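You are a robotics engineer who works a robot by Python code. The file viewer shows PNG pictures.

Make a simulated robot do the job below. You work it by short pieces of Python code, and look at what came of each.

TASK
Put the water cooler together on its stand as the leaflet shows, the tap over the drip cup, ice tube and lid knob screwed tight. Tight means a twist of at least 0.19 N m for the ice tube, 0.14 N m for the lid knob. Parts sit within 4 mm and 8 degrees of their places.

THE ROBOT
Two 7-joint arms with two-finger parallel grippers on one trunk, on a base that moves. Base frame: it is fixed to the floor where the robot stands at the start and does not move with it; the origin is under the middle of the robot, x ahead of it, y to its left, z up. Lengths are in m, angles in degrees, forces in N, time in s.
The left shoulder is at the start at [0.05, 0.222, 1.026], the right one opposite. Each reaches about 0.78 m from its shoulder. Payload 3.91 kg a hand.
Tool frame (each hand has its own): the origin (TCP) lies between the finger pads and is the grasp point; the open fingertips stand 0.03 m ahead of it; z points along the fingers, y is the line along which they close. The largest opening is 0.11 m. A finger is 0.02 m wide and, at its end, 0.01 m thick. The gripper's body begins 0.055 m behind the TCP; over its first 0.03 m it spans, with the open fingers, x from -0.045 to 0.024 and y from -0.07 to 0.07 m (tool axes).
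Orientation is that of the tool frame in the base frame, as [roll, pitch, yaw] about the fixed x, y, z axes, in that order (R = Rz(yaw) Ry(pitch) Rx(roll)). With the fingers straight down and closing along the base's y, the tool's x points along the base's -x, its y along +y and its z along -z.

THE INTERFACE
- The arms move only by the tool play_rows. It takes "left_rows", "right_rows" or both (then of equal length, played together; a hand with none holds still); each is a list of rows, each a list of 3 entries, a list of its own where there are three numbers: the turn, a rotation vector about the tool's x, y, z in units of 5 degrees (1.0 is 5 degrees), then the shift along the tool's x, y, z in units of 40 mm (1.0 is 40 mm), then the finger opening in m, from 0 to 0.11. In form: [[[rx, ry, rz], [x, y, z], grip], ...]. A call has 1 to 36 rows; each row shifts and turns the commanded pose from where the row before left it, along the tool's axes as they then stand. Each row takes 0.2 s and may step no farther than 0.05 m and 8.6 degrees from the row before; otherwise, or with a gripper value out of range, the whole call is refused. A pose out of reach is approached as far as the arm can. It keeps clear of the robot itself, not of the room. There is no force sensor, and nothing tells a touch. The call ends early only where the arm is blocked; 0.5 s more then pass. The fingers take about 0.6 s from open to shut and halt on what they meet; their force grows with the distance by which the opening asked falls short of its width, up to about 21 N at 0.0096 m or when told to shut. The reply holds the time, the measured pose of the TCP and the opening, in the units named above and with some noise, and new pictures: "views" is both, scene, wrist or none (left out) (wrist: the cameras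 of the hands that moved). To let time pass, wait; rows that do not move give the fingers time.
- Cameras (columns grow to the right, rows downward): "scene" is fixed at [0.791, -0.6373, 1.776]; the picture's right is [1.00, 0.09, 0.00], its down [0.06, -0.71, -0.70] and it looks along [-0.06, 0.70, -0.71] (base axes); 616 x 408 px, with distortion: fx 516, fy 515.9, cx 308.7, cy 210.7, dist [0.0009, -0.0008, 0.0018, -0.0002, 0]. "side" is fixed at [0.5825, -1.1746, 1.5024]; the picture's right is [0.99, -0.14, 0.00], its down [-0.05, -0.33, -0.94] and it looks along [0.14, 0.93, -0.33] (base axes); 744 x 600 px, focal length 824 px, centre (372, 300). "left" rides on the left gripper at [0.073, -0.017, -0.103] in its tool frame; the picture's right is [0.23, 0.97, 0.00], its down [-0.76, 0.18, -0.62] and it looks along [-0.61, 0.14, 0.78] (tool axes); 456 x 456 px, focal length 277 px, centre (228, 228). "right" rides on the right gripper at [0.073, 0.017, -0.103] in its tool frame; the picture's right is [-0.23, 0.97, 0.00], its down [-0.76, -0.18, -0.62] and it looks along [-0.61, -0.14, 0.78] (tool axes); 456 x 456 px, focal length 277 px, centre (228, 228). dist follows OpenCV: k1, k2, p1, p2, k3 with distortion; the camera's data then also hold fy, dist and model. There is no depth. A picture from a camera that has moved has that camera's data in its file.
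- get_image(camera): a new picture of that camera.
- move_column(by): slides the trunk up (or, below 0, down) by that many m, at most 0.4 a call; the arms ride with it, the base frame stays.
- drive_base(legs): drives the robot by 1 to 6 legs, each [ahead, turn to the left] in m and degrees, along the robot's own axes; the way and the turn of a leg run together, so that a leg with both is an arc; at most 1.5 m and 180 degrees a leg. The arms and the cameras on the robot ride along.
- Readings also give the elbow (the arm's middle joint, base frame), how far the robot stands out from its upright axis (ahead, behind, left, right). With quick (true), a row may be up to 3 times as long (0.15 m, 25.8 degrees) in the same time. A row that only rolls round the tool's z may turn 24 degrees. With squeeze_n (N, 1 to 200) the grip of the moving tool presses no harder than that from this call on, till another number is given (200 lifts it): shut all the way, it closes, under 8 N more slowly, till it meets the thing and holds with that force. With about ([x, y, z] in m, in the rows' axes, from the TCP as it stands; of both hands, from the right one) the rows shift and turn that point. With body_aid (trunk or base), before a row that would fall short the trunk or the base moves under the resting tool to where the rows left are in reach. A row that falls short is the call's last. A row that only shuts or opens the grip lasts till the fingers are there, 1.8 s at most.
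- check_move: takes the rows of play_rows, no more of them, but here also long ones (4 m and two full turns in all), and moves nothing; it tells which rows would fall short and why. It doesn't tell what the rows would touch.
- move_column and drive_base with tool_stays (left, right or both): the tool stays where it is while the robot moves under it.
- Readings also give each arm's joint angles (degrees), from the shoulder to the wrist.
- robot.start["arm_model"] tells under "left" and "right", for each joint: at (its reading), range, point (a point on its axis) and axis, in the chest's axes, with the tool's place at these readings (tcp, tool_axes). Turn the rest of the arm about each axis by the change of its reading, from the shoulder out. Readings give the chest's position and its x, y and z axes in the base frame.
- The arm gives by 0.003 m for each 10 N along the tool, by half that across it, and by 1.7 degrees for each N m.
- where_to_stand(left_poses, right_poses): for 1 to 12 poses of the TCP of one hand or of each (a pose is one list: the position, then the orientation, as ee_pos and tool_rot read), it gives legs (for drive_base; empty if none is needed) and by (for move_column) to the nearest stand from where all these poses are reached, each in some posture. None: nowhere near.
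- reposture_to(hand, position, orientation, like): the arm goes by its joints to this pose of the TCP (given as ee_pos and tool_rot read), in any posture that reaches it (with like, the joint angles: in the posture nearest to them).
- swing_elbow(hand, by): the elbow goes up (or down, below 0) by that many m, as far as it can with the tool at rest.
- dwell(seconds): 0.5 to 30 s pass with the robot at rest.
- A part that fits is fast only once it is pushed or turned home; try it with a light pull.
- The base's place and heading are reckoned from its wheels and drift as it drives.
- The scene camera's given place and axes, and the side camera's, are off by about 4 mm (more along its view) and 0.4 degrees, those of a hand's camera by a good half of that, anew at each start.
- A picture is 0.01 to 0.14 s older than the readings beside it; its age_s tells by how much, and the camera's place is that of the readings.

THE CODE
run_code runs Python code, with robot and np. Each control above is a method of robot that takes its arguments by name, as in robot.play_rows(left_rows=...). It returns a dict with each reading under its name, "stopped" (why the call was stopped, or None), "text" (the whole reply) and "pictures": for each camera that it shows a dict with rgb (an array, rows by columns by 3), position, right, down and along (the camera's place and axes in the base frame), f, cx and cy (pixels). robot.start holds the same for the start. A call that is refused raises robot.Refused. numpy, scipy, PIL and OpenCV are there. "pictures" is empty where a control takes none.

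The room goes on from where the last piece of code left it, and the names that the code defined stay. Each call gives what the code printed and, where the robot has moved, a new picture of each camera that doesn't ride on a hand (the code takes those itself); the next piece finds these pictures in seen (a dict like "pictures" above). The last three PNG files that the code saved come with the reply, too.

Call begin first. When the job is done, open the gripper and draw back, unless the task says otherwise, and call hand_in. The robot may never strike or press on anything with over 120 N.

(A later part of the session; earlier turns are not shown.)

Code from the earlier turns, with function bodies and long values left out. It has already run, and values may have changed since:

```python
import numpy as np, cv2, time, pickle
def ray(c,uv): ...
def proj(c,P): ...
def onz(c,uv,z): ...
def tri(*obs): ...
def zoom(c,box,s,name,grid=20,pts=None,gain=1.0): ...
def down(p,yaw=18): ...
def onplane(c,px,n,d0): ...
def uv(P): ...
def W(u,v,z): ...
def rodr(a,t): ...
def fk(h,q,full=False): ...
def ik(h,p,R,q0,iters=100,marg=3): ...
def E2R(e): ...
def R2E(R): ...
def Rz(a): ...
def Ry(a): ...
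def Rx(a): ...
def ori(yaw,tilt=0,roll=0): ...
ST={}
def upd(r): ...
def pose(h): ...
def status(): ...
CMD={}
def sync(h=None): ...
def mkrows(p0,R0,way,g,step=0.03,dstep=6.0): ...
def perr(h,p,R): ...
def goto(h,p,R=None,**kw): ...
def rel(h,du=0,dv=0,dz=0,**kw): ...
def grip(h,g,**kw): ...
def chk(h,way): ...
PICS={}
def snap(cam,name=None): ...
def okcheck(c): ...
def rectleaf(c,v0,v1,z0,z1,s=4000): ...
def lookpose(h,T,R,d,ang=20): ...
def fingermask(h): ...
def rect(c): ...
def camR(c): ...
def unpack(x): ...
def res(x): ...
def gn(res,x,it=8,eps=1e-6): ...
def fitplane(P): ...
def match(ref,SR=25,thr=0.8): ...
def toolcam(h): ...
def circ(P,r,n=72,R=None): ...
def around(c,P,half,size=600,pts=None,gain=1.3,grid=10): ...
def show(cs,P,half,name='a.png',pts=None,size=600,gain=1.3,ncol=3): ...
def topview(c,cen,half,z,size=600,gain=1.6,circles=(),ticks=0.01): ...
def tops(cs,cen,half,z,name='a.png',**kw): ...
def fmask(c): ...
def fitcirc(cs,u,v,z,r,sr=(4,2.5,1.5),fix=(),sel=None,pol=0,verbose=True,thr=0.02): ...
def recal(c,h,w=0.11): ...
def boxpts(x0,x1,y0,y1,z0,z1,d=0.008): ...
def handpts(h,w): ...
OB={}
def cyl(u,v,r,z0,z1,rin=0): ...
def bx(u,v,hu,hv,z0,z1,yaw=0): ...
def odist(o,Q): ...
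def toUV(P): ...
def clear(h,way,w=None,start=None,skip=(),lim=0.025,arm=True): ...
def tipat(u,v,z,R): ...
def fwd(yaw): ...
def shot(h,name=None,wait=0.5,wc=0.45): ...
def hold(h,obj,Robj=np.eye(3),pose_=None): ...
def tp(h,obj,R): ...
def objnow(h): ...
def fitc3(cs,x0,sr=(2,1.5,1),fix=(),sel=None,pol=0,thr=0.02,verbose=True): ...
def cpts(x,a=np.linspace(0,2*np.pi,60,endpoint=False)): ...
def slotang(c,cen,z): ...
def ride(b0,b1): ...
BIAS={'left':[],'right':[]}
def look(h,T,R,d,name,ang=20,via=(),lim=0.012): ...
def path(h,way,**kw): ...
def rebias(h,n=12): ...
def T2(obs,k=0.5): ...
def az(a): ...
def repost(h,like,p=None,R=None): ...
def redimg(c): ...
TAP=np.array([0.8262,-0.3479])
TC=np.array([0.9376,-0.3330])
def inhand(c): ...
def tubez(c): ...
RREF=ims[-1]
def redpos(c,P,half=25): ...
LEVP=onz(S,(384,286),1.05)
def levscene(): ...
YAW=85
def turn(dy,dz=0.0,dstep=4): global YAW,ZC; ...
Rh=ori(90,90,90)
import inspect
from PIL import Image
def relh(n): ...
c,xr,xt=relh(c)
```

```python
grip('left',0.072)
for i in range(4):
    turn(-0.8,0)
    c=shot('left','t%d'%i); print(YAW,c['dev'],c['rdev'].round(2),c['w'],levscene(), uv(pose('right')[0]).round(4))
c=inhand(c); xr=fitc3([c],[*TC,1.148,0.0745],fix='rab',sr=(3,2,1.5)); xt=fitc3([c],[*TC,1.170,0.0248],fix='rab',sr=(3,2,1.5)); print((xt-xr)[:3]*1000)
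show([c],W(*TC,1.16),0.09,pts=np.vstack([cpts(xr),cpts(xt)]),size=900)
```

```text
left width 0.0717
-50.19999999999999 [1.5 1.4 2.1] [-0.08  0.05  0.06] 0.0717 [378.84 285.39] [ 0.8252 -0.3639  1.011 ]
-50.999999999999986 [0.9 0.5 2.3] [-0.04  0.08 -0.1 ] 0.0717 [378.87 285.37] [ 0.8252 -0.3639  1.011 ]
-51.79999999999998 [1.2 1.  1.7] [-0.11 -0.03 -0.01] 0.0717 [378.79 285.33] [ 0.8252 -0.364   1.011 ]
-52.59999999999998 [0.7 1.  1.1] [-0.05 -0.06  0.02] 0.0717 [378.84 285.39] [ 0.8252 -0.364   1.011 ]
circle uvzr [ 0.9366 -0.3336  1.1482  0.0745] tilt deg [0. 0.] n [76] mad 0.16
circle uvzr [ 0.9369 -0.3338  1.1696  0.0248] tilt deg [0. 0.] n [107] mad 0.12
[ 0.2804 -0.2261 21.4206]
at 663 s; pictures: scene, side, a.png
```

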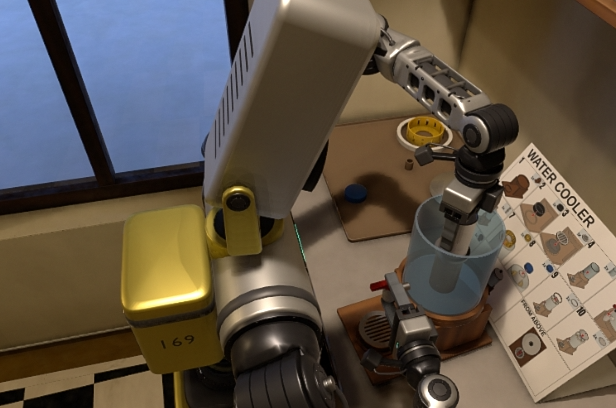

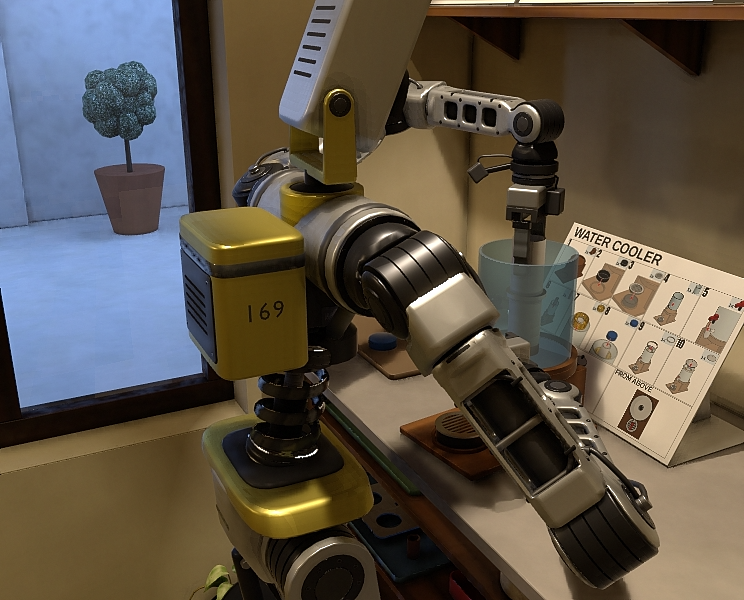

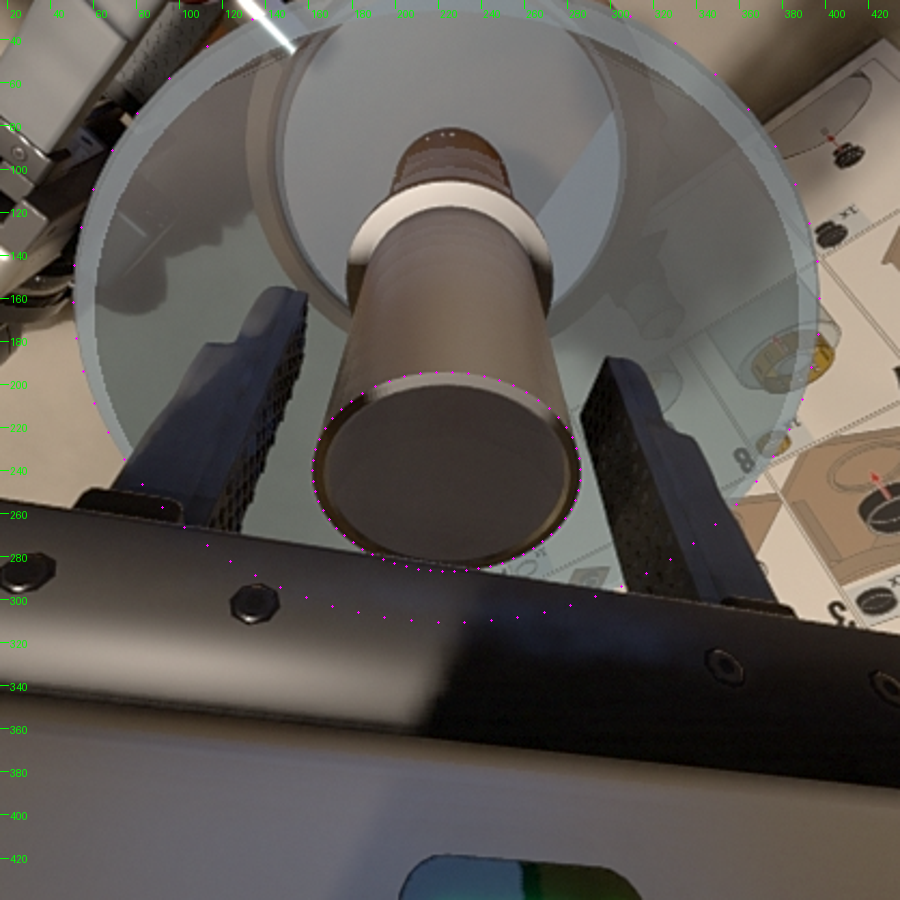

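```python
BIAS['left']=BIAS['left'][-8:]
rebias('left',8)
rel('left',0,0,0.075)
OB['tube']=cyl(*TC,0.99,1.171,0.025) if False else None
del OB['tube']
print(OB['tank'],OB['cap'],OB['ring'],OB['basket'],OB['lid'],OB['knob'],OB['tray'])
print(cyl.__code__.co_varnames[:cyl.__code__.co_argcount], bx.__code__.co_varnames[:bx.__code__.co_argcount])
print(LEVP, levscene(), proj(snap('scene'),LEVP) )
rel('right',0,-0.0017,0); print(levscene(),uv(pose('right')[0]).round(4))
rel('right',0.0002,-0.0015,0); print(levscene(),uv(pose('right')[0]).round(4))
```

```text
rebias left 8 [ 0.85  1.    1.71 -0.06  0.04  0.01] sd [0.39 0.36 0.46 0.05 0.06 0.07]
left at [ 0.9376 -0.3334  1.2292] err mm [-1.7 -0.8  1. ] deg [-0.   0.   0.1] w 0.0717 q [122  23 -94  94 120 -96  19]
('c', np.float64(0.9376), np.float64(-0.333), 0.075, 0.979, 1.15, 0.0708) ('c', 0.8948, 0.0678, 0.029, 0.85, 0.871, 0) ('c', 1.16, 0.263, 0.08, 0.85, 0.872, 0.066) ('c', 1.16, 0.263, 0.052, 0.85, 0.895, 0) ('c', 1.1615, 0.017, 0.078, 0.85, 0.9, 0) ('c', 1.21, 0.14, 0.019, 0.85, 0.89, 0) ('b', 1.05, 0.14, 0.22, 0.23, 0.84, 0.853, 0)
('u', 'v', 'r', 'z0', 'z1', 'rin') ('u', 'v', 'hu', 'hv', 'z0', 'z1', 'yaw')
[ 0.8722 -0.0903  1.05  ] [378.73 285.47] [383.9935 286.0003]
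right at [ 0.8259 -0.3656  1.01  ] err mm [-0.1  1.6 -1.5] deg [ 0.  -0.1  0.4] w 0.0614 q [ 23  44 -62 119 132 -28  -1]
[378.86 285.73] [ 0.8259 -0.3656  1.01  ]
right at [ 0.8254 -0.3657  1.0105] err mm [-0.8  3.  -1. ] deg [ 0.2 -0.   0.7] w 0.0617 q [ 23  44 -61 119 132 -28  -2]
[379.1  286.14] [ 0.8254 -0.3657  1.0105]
at 669 s; pictures: scene, side
```

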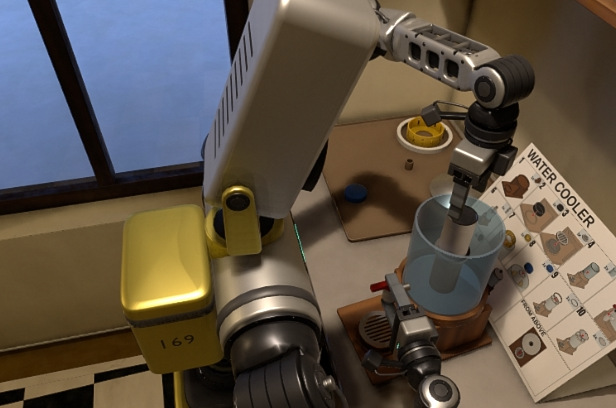

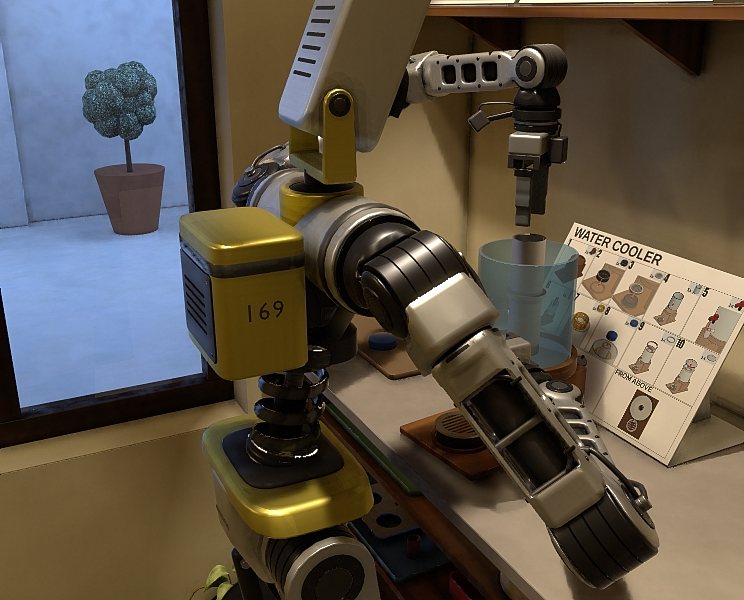

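```python
rel('right',0,0.001,0)
grip('right',0.09)
print(levscene())
p0=CMD['right'][0]
path('right',[(p0+W(0,-0.09,0.005),Rh),(W(0.90,-0.52,1.03),ori(92,80,20))])
print(levscene())
c=look('right',W(*TC,1.02),ori(95,72),0.28,'r30',ang=22)
print(c['dev'],tubez(c), tubez(RREF))
a=np.array(Image.fromarray(c['rgb']).resize((912,912),Image.LANCZOS)); b=np.array(Image.fromarray(RREF['rgb']).resize((912,912),Image.LANCZOS))
Image.fromarray(np.hstack([a,b])).save('a.png')
```

```text
right at [ 0.8254 -0.366   1.0104] err mm [-0.8  1.7 -1.1] deg [ 0.2 -0.   0.7] w 0.0617 q [ 23  44 -61 119 132 -28  -2]
right width 0.0897
[381.38 285.99]
right at [ 0.9007 -0.5192  1.0287] err mm [ 0.7  0.8 -1.3] deg [ 0.1 -0.2 -0. ] w 0.0897 q [ 17  55 -31 108 133 -60 -62]
[385.92 285.2 ]
clear mm: {}
right at [ 0.9699 -0.4889  1.0371] err mm [ 1.5  0.8 -1. ] deg [-0.1 -0.   0.3] w 0.0897 q [ 36  42 -37  95 119 -70 -71]
[ 1.   0.2 -0.2] 0.9938 0.9918
at 677 s; pictures: scene, side, a.png
```

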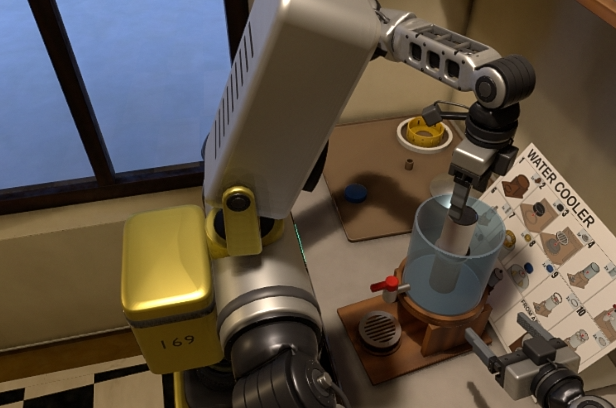

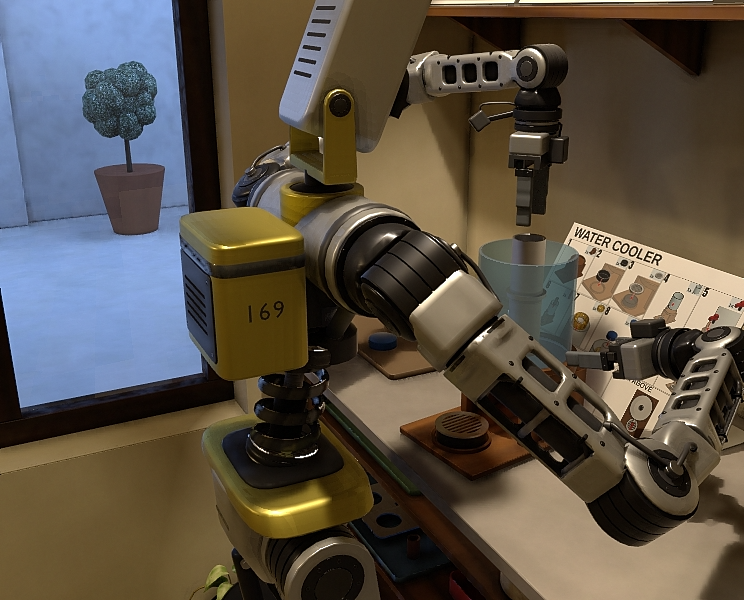

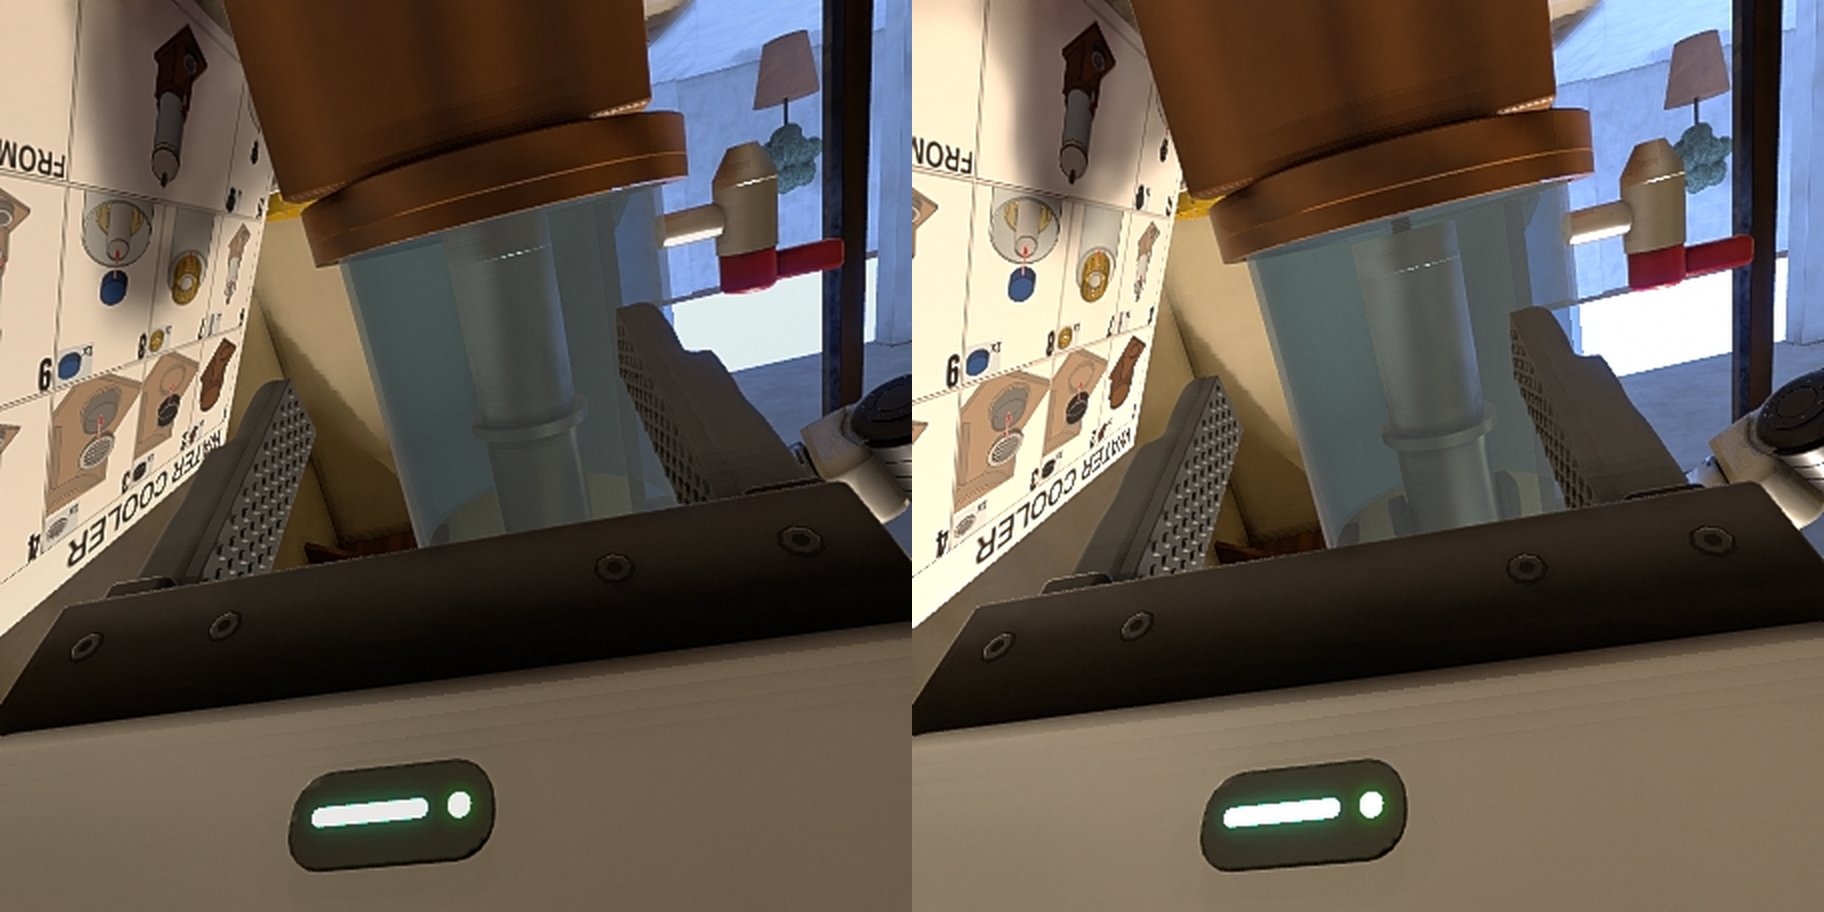

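```python
def yawof(R): 
    y=uv(R[:,1]); return round(float(np.degrees(np.arctan2(-y[0],y[1]))),1)
for n in ['l1','l2','l3','l4','l5','l6','l7','l8','l9','l10','l11','b1','b2','b3','b4','u1','u2','u3','u4','u5','u6','u7','u8']:
    c=PICS[n]; print(n,c['hand'],uv(c['cmd'][0]).round(3),'yaw',yawof(c['cmd'][1]),'z',uv(c['cmd'][1][:,2]).round(2),proj(c,W(*TAP[:2],1.04)).round(0))
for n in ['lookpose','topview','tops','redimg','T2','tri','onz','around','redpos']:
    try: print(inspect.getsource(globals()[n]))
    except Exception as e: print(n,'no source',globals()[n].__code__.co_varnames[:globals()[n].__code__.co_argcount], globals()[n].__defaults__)
```

```text
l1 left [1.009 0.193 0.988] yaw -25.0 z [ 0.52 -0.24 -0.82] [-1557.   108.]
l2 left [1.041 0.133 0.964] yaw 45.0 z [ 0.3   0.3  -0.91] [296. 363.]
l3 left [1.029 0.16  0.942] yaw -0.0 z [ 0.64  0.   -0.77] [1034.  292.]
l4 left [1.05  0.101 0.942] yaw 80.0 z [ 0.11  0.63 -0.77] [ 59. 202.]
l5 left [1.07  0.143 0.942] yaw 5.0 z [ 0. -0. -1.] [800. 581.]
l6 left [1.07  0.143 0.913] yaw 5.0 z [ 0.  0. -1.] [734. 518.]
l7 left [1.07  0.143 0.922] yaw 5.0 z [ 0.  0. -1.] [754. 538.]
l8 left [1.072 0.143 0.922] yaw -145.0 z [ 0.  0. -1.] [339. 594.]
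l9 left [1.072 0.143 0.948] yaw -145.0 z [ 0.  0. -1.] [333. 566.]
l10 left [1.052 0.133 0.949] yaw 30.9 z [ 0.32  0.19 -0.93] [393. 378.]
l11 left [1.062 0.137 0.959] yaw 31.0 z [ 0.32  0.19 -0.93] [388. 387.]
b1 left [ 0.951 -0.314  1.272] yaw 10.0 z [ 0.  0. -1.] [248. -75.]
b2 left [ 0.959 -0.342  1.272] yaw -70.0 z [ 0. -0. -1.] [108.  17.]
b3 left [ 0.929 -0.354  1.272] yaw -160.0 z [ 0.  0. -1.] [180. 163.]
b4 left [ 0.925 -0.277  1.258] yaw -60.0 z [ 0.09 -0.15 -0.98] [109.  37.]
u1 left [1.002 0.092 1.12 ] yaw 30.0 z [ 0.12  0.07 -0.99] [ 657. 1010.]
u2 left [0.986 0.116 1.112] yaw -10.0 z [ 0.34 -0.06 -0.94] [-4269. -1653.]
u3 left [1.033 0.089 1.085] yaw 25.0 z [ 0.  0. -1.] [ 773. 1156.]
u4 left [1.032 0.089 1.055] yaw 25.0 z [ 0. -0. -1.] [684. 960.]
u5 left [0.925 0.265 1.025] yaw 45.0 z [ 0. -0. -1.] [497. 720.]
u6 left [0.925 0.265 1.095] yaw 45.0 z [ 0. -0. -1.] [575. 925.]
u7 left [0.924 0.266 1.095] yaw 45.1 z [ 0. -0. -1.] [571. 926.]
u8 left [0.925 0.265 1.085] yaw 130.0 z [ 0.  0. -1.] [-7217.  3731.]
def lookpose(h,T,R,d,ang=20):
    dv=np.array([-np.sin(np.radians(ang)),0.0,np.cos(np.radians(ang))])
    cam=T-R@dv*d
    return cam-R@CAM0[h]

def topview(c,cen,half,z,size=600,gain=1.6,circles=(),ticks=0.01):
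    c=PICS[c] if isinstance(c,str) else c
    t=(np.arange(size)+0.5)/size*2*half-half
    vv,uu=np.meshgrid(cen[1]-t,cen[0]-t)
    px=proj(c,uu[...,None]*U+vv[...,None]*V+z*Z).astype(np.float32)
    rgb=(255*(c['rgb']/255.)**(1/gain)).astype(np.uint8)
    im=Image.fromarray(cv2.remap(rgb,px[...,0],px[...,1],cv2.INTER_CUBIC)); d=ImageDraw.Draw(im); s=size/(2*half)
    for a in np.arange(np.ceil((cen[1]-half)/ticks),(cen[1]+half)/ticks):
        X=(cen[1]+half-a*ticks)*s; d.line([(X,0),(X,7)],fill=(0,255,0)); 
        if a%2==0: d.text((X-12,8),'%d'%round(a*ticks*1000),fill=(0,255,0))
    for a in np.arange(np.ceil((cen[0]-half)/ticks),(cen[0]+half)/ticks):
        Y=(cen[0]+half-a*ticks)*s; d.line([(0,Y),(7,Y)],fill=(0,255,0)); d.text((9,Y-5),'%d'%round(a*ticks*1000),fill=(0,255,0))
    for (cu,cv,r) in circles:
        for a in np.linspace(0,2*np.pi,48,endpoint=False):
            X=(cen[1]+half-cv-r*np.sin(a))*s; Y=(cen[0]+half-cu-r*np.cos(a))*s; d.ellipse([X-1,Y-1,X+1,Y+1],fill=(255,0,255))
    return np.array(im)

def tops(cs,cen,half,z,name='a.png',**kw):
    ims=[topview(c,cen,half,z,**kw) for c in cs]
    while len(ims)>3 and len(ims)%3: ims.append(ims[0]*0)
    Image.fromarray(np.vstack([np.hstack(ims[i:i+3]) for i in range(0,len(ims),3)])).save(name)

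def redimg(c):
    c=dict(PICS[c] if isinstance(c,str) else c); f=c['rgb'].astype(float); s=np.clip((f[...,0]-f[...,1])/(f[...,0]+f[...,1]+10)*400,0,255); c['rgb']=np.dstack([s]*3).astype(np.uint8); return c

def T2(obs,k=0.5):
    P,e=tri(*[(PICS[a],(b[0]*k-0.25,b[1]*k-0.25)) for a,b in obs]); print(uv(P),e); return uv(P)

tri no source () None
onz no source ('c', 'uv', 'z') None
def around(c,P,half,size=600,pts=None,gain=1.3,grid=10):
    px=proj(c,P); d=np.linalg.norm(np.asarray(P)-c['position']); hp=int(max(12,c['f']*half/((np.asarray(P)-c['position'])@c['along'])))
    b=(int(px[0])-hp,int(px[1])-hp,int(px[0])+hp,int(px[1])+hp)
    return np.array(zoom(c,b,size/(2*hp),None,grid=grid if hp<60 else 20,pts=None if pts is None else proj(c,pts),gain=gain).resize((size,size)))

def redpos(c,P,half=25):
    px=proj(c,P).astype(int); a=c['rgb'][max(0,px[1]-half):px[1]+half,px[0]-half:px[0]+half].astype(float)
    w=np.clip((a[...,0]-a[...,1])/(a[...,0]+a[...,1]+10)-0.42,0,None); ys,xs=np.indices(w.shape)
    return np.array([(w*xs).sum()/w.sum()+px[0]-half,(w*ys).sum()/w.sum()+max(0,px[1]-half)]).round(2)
at 677 s; pictures: none, as the robot has not moved
```

```python
OB['tube']=cyl(*TC,0.025,0.99,1.171,0)
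path('left',[PICS['b2']['cmd']]); shot('left','b5')
path('left',[PICS['b3']['cmd']]); shot('left','b6')
tops(['b2','b3','b4','b5','b6'],(0.83,-0.347),0.06,1.042,circles=[(TAP[0],TAP[1],0.012)])
```

```text
left at [ 0.9583 -0.3422  1.2733] err mm [-1.1 -0.3  1.3] deg [ 0.2  0.2 -0.2] w 0.0717 q [ 122   18  -90   81  119 -104   -3]
left at [ 0.9297 -0.355   1.2721] err mm [ 0.7 -0.6  0.1] deg [ 0.1  0.2 -0. ] w 0.0717 q [ 122   18  -87   87  120 -104  -86]
at 683 s; pictures: scene, side, a.png
```

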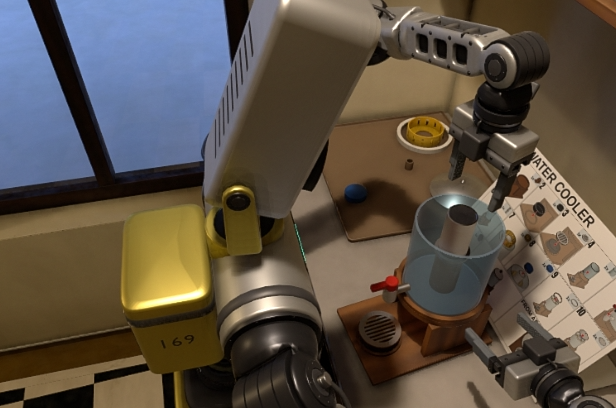

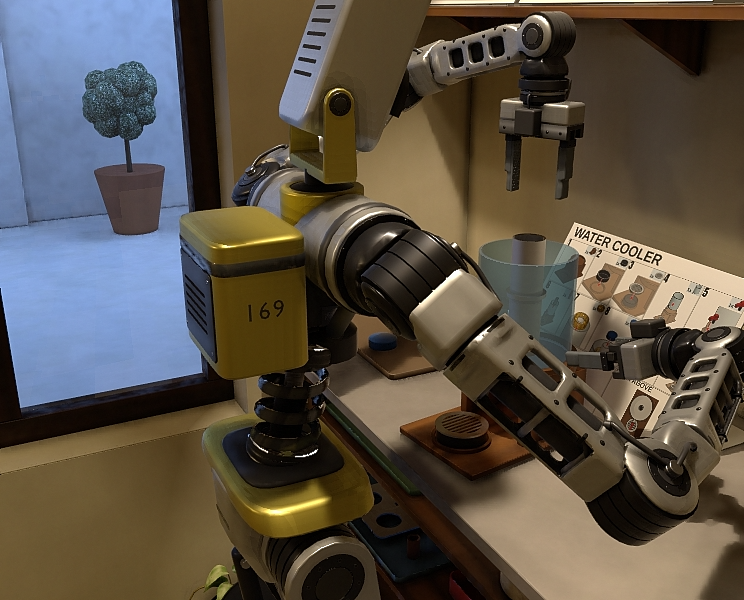

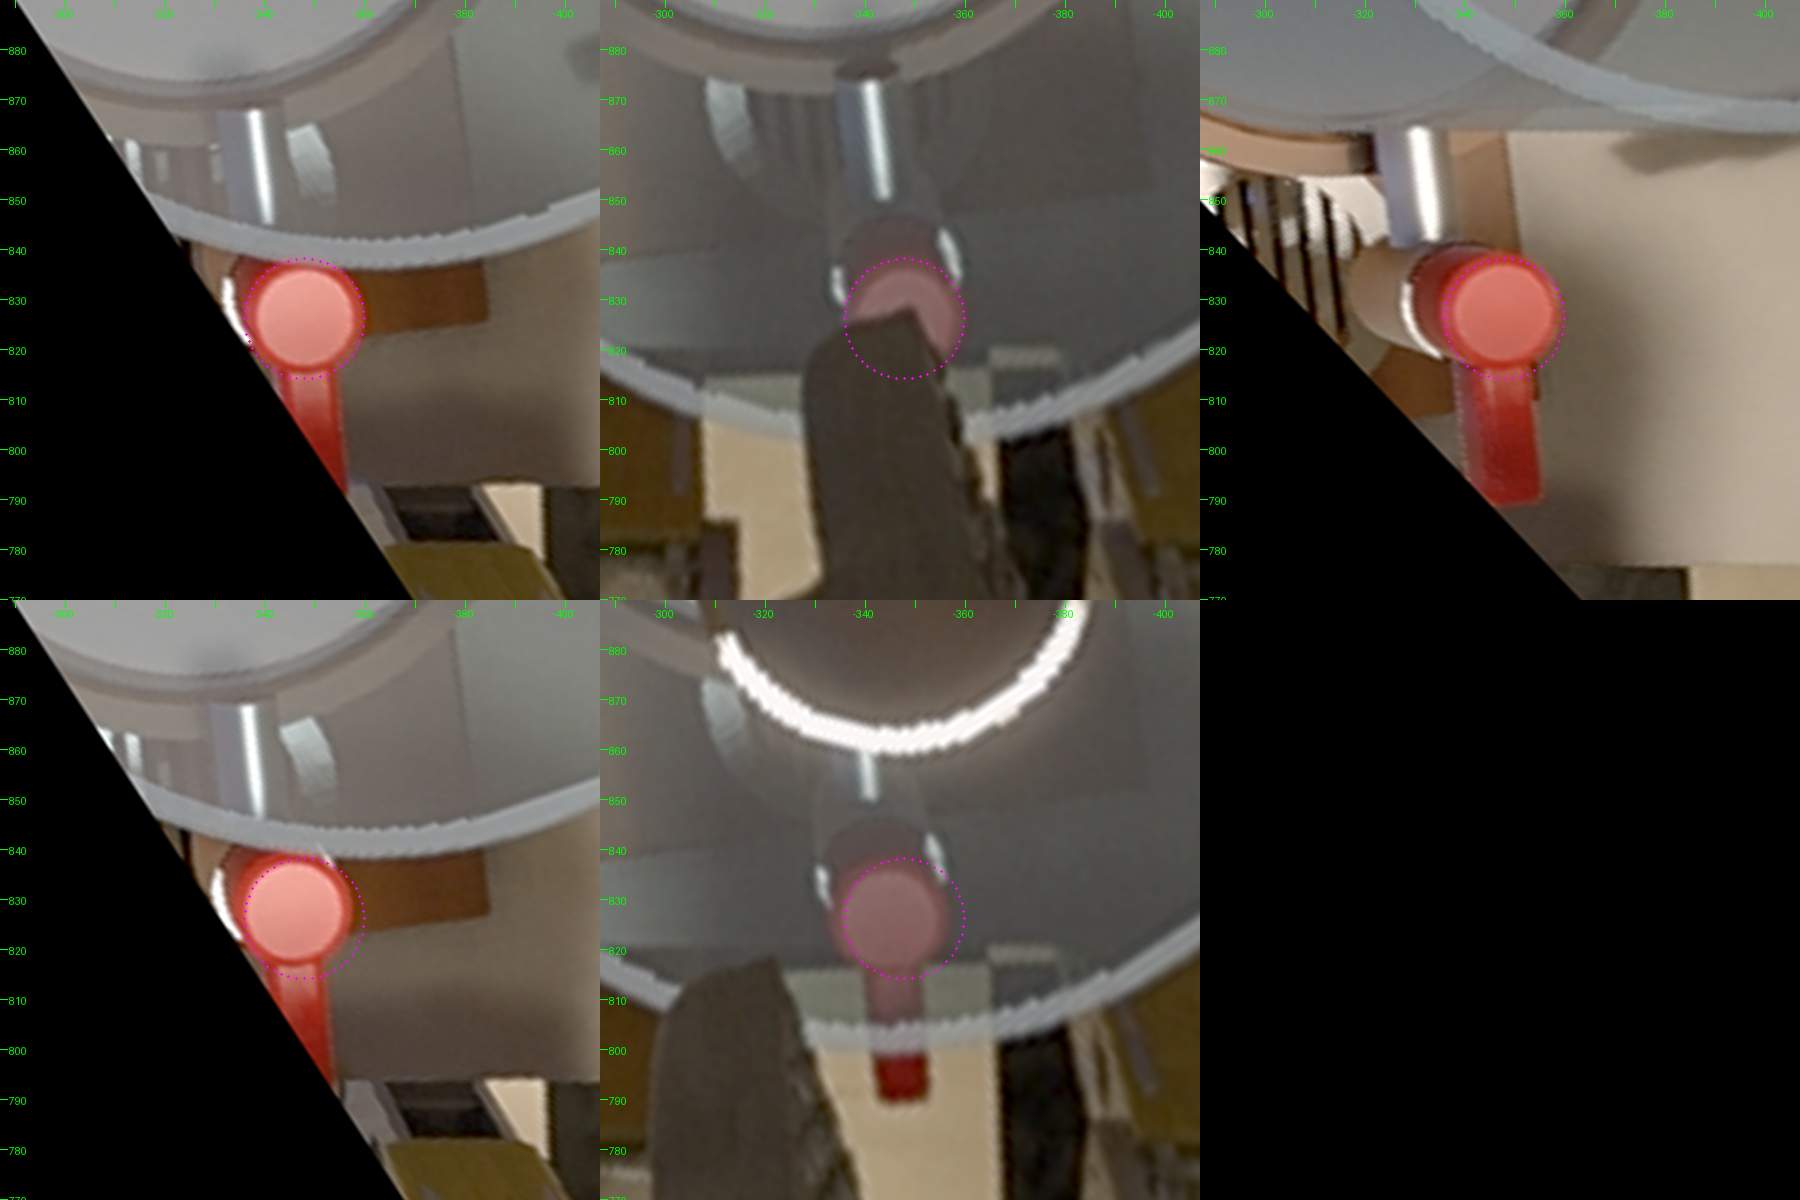

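```python
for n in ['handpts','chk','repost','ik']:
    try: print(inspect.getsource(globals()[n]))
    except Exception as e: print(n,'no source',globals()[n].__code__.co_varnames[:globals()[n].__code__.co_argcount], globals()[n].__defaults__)
q=np.array(ST['left_joint angles']); Cc=np.array(ST['chest position']); Ca=np.array(ST['chest axes']).T
pts=fk('left',q,True)[2]@Ca.T+Cc
print(toUV(pts).round(3)); print(uv(pose('left')[0]))
SH=toUV(pts)[1]; WL=np.linalg.norm(pts[5]-pose('left')[0]); print(SH,WL)
for nm,P in dict(basket=(1.16,0.263,0.895),basketside=(1.16+0.03,0.263-0.04,0.895),lid=(1.16,0.016,0.91),knob=(1.21,0.14,0.89)).items():
    a=np.degrees(np.arctan2(P[1]-SH[1],P[0]-SH[0]))
    for t in (0,15,30,40,50,60):
        R=ori(a,t); w=np.array(P)-WL*uv(R[:,2]); print(nm,round(a),t,'horiz',np.hypot(*(w-SH)[:2]).round(3),'dz',(w-SH)[2].round(3))
```

```text
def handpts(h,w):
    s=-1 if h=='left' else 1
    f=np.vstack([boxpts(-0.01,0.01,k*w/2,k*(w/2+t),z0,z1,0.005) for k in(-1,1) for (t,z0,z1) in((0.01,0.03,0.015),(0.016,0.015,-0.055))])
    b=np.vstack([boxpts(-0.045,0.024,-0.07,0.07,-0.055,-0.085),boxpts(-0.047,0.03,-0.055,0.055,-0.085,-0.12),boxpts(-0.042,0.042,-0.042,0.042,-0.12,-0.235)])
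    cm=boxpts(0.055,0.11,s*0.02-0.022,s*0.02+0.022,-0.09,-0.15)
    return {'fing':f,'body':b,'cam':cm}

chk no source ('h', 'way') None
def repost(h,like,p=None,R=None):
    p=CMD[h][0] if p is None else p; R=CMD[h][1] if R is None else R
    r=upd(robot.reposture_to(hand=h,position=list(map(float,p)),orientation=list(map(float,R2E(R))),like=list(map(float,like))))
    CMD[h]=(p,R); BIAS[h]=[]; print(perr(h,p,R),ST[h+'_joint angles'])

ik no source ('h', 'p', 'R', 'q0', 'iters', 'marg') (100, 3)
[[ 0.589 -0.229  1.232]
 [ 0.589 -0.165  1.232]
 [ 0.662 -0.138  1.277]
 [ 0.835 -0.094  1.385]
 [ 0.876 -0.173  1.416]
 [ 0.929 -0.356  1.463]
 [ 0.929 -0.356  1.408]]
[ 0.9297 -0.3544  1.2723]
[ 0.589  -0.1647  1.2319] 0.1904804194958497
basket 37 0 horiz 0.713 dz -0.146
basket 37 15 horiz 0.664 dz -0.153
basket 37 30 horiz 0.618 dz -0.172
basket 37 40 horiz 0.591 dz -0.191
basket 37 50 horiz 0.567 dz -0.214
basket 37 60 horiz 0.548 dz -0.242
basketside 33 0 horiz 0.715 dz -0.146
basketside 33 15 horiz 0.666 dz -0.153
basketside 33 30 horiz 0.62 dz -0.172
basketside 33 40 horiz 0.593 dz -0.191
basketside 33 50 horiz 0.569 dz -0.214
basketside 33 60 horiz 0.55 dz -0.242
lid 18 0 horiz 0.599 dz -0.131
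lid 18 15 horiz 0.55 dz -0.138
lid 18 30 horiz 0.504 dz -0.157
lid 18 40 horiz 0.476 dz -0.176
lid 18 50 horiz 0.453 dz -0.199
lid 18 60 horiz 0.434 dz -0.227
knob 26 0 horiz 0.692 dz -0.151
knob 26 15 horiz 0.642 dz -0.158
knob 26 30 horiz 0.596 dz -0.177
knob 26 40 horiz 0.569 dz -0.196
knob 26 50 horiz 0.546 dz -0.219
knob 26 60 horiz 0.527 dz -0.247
at 683 s; pictures: none, as the robot has not moved
```

```python
way=[(W(0.93,-0.25,1.265),ori(-110,0)),(W(0.94,-0.10,1.22),ori(-60,0)),(W(0.98,0.08,1.08),ori(-10,10))]
clear('left',way); print(chk('left',way))
path('left',way); status()
```

```text
clear mm: {}
21 every row is in reach
{'stopped': None, 'text': 'every row is in reach', 'every row is in reach': '', 'pictures': {}}
left at [0.9795 0.0795 1.081 ] err mm [-0.5 -0.5  1. ] deg [0.1 0.  0.3] w 0.0717 q [ 117   79 -115   91   95  -81    2]
t 688.6 base uv [ 0.5384 -0.3889] hd -0.2 chest z 1.2335 out [0.498, 0.293, 0.566, 0.487]
left uvz [0.9795 0.0795 1.081 ] z [ 0.171 -0.028 -0.985] y [0.168 0.986 0.002] w 0.0717 q [117.2, 78.9, -115.3, 91.2, 94.7, -81.4, 1.9] elb [0.661 0.124 1.261]
right uvz [ 0.97   -0.4901  1.0366] z [-0.086  0.947 -0.311] y [-0.996 -0.09   0.002] w 0.0897 q [35.5, 42.0, -37.2, 94.7, 119.1, -70.0, -71.0] elb [ 0.734 -0.801  1.056]
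at 689 s; pictures: scene, side
```

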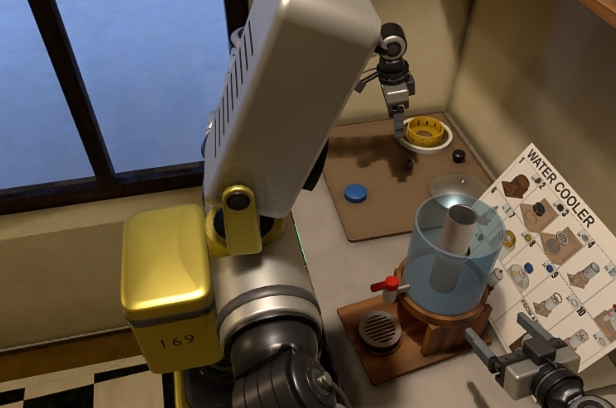

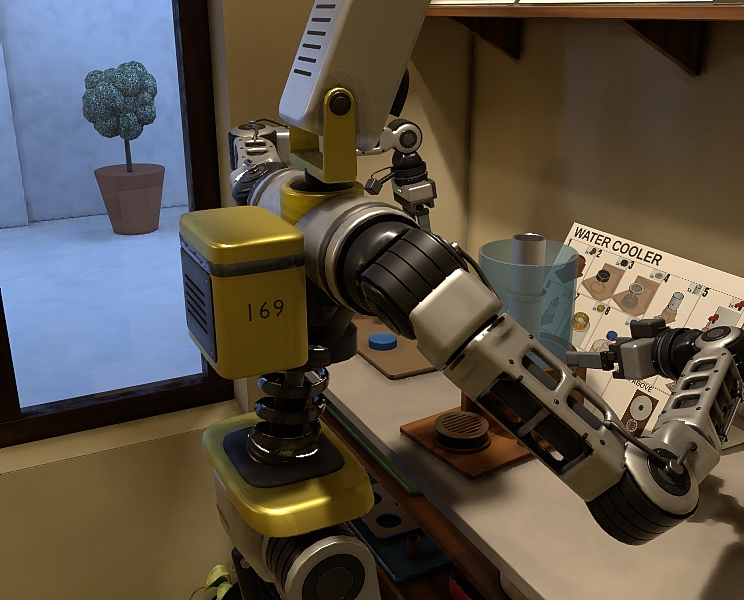

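```python
print(uv(PICS['r30']['position']), uv(CMD['right'][1][:,0]))
r=upd(robot.move_column(by=-0.12,tool_stays='both')); print(r['stopped']); status()
for h in ('left','right'): print(h,perr(h,*CMD[h]))
```

```text
[ 0.9613 -0.6156  0.9981] [ 0.0269 -0.3078 -0.9511]
None
t 690.9 base uv [ 0.5384 -0.3889] hd -0.2 chest z 1.1139 out [0.5, 0.293, 0.559, 0.498]
left uvz [0.9812 0.0803 1.0817] z [ 0.172 -0.026 -0.985] y [0.171 0.985 0.003] w 0.0717 q [130.4, 72.8, -111.8, 83.5, 99.3, -98.2, 0.3] elb [0.677 0.115 1.175]
right uvz [ 0.9694 -0.4892  1.0385] z [-0.086  0.947 -0.311] y [-0.996 -0.09   0.001] w 0.0897 q [49.1, 44.7, -35.6, 100.8, 123.2, -71.9, -54.5] elb [ 0.762 -0.809  0.984]
left (array([0.001 , 0.0006, 0.0017]), array([0.1949, 0.0283, 0.1347]))
right (array([0.0008, 0.0008, 0.0004]), array([-0.1163,  0.0176,  0.1902]))
at 691 s; pictures: scene, side
```

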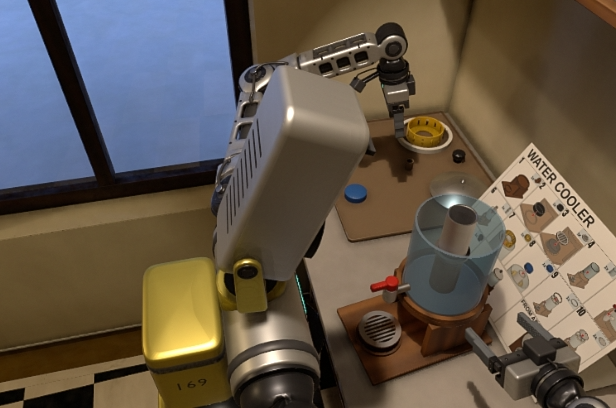

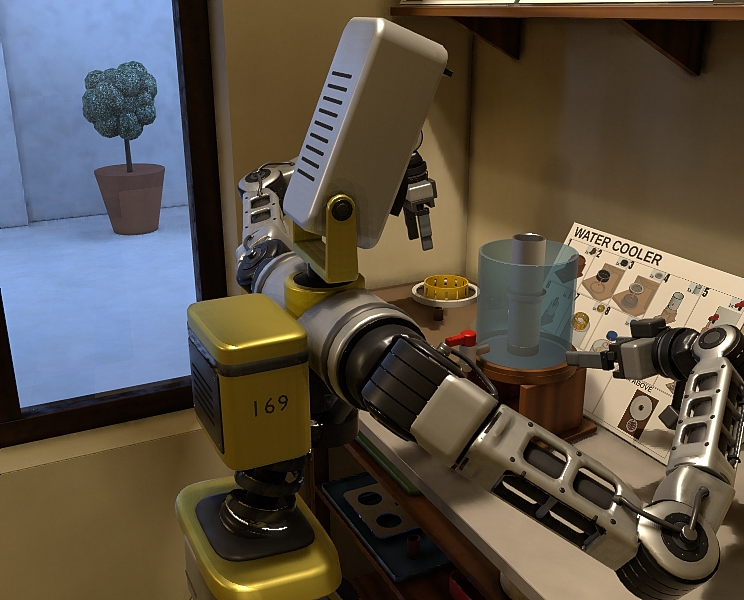

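```python
grip('left',0.10)
B=W(1.16,0.263,0.88)
look('left',B,ori(37,22),0.24,'y1',ang=24)
look('left',B,ori(5,30),0.23,'y2',ang=24)
look('left',B,ori(68,30),0.23,'y3',ang=24)
show([n for n in ['y1','y2','y3'] if n in PICS],B,0.095,size=640)
```

```text
left width 0.0996
clear mm: {}
left at [1.0973 0.2354 0.9797] err mm [ 0.6 -1.2  1.1] deg [-0.1 -0.2  0.2] w 0.0996 q [ 102   52 -110   29   98  -70   14]
clear mm: {}
left at [1.0871 0.2707 0.964 ] err mm [-0.3 -3.   1.5] deg [-0.4  0.2  1.7] w 0.0996 q [ 93  52 -96  12 111 -67 -37]
clear mm: {}
left at [1.1195 0.2019 0.9647] err mm [ 1.9 -1.4  2.2] deg [-0.3  0.   1.5] w 0.0996 q [  99   46 -113   36   80  -71   63]
at 700 s; pictures: scene, side, a.png
```

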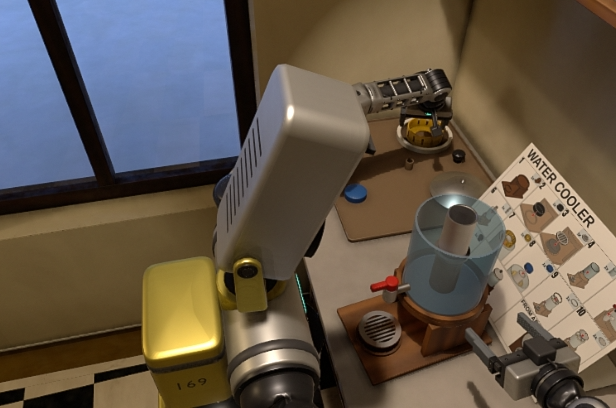

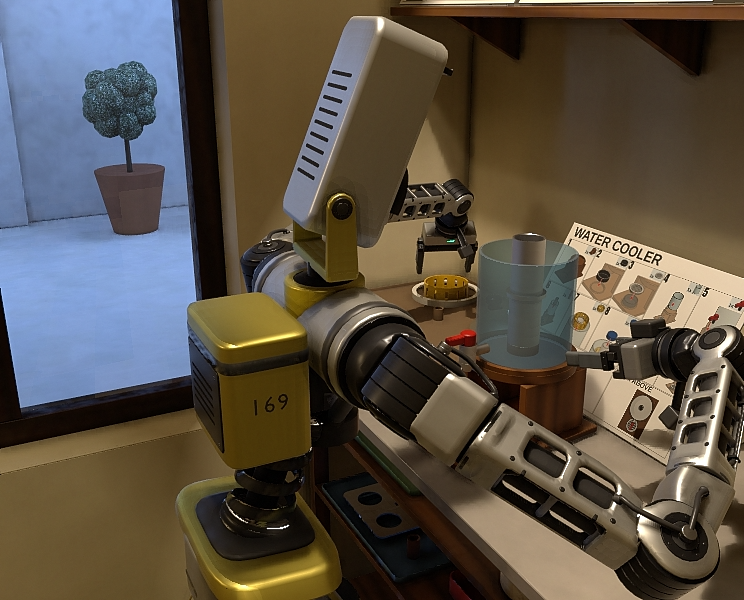

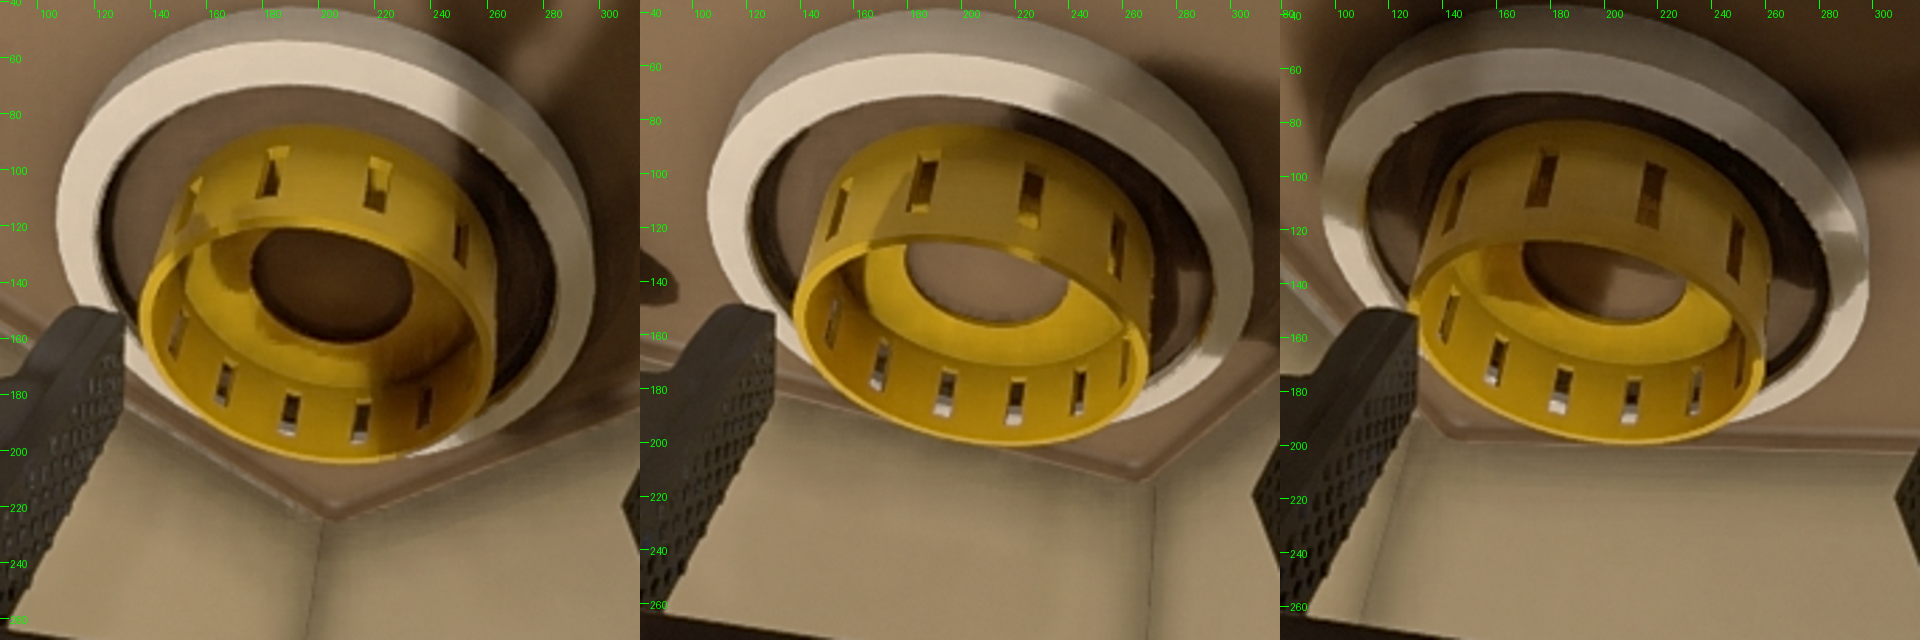

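```python
cs=['y1','y2','y3']
for n in cs: print(PICS[n]['dev'],PICS[n]['rdev'].round(2))
def yel(n):
    c=dict(PICS[n] if isinstance(n,str) else n); f=c['rgb'].astype(float); s=np.clip((f[...,0]+f[...,1]-2*f[...,2])/(f.sum(2)+10)*280,0,255); c['rgb']=np.dstack([s]*3).astype(np.uint8); return c
xo=fitc3(cs,[1.16,0.263,0.872,0.08],fix='ab',sr=(5,3,2,1.5))
xi=fitc3(cs,[*xo[:3],0.066],fix='ab',sr=(4,2,1.5))
xb=fitc3(cs,[*xo[:2],0.895,0.049],fix='ab',sr=(5,3,2,1.5))
show(cs,B,0.095,size=640,pts=np.vstack([cpts(xo),cpts(xi),cpts(xb)]))
```

```text
[ 0.9 -0.4  1. ] [-0.02 -0.08  0.13]
[ 0.2 -2.9  0.9] [-0.34  0.25  1.7 ]
[ 1.7 -0.1  1.6] [-0.29  0.06  1.44]
circle uvzr [1.1646 0.2683 0.8678 0.0803] tilt deg [0. 0.] n [139, 130, 125] mad 0.37
circle uvzr [1.1641 0.2673 0.8718 0.0663] tilt deg [0. 0.] n [112, 105, 103] mad 0.71
circle uvzr [1.1647 0.2685 0.8895 0.0488] tilt deg [0. 0.] n [153, 157, 137] mad 0.24
at 700 s; pictures: a.png
```

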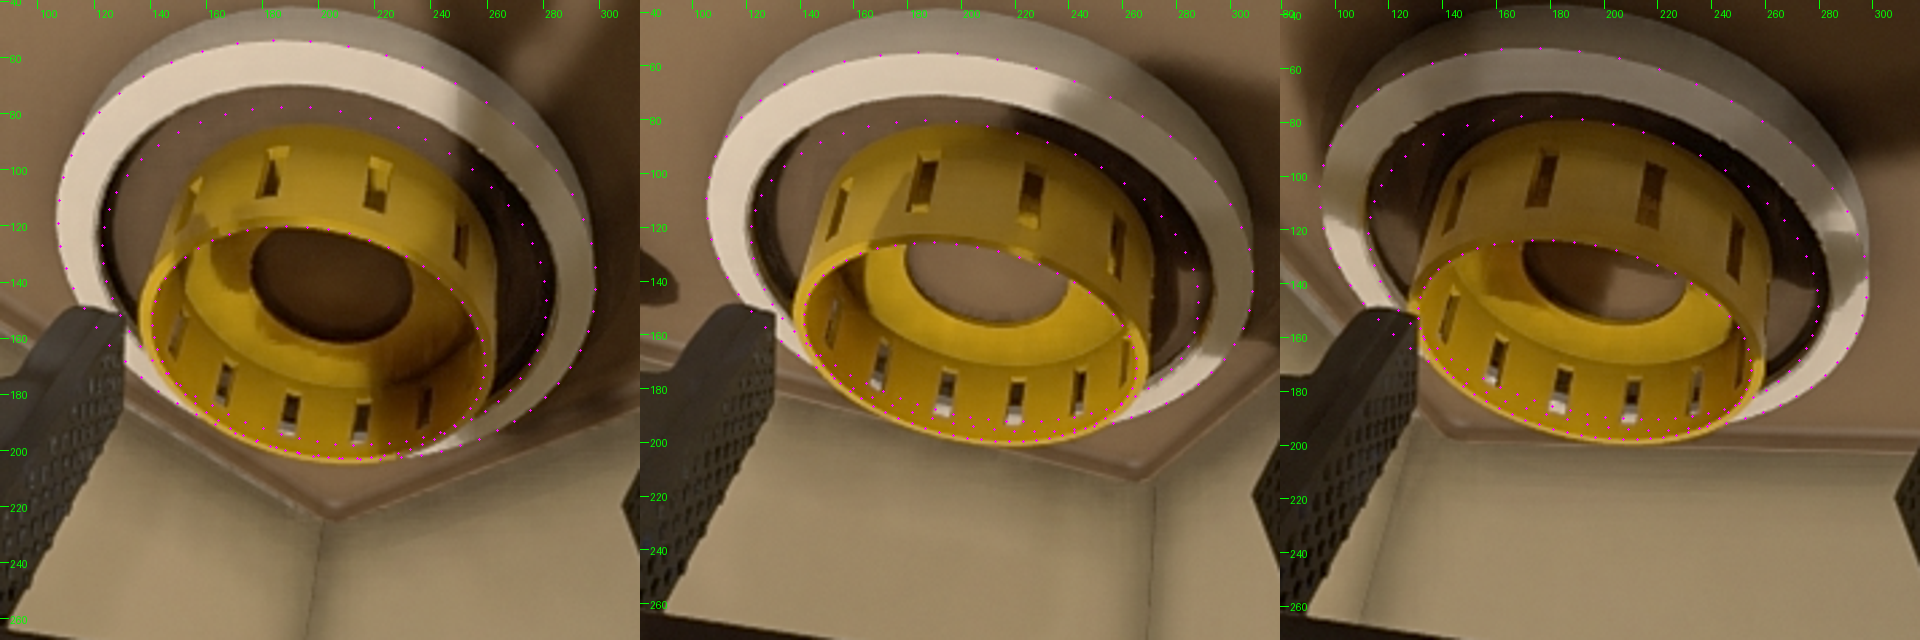

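```python
xi=fitc3(cs,[*xo[:3],0.0705],fix='abz',sr=(2,1.5))
xbo=fitc3(cs,[*xb[:3],0.052],fix='abuvz',sr=(1.5,1))
xh=fitc3(cs,[*xb[:2],0.857,0.027],fix='abuv',sr=(3,2,1.5),sel=(-1,0.2))
xf=fitc3(cs,[*xb[:2],0.857,0.0488],fix='abuvr',sr=(3,2,1.5),sel=(-1,-0.3),thr=0.01)
xbb=fitc3(cs,[*xb[:2],0.854,0.052],fix='abuvr',sr=(3,2,1.5),sel=(0.3,1))
xrb=fitc3(cs,[*xo[:2],0.854,0.0803],fix='abuvr',sr=(3,2,1.5),sel=(0.3,1))
show(cs,B,0.095,size=640,pts=np.vstack([cpts(xi),cpts(xbo),cpts(xh),cpts(xbb),cpts(xrb)]))
for n in ['y1']:
    Image.fromarray(np.array(Image.fromarray((255*(PICS[n]['rgb']/255.)**0.7).astype(np.uint8)[20:240,90:310]).rotate(180).resize((1100,1100),Image.LANCZOS))).save('b.png')
```

```text
circle uvzr [1.1639 0.2677 0.8678 0.0693] tilt deg [0. 0.] n [126, 134, 134] mad 0.48
circle uvzr [1.1647 0.2685 0.8895 0.0518] tilt deg [0. 0.] n [118, 124, 102] mad 0.27
circle uvzr [1.1647 0.2685 0.8575 0.0259] tilt deg [0. 0.] n [90, 90, 89] mad 0.25
circle uvzr [1.1647 0.2685 0.8577 0.0488] tilt deg [0. 0.] n [60, 61, 64] mad 0.13
circle uvzr [1.1647 0.2685 0.8541 0.052 ] tilt deg [0. 0.] n [64, 61, 64] mad 0.5
circle uvzr [1.1646 0.2683 0.854  0.0803] tilt deg [0. 0.] n [64, 64, 64] mad 0.31
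at 700 s; pictures: a.png, b.png
```

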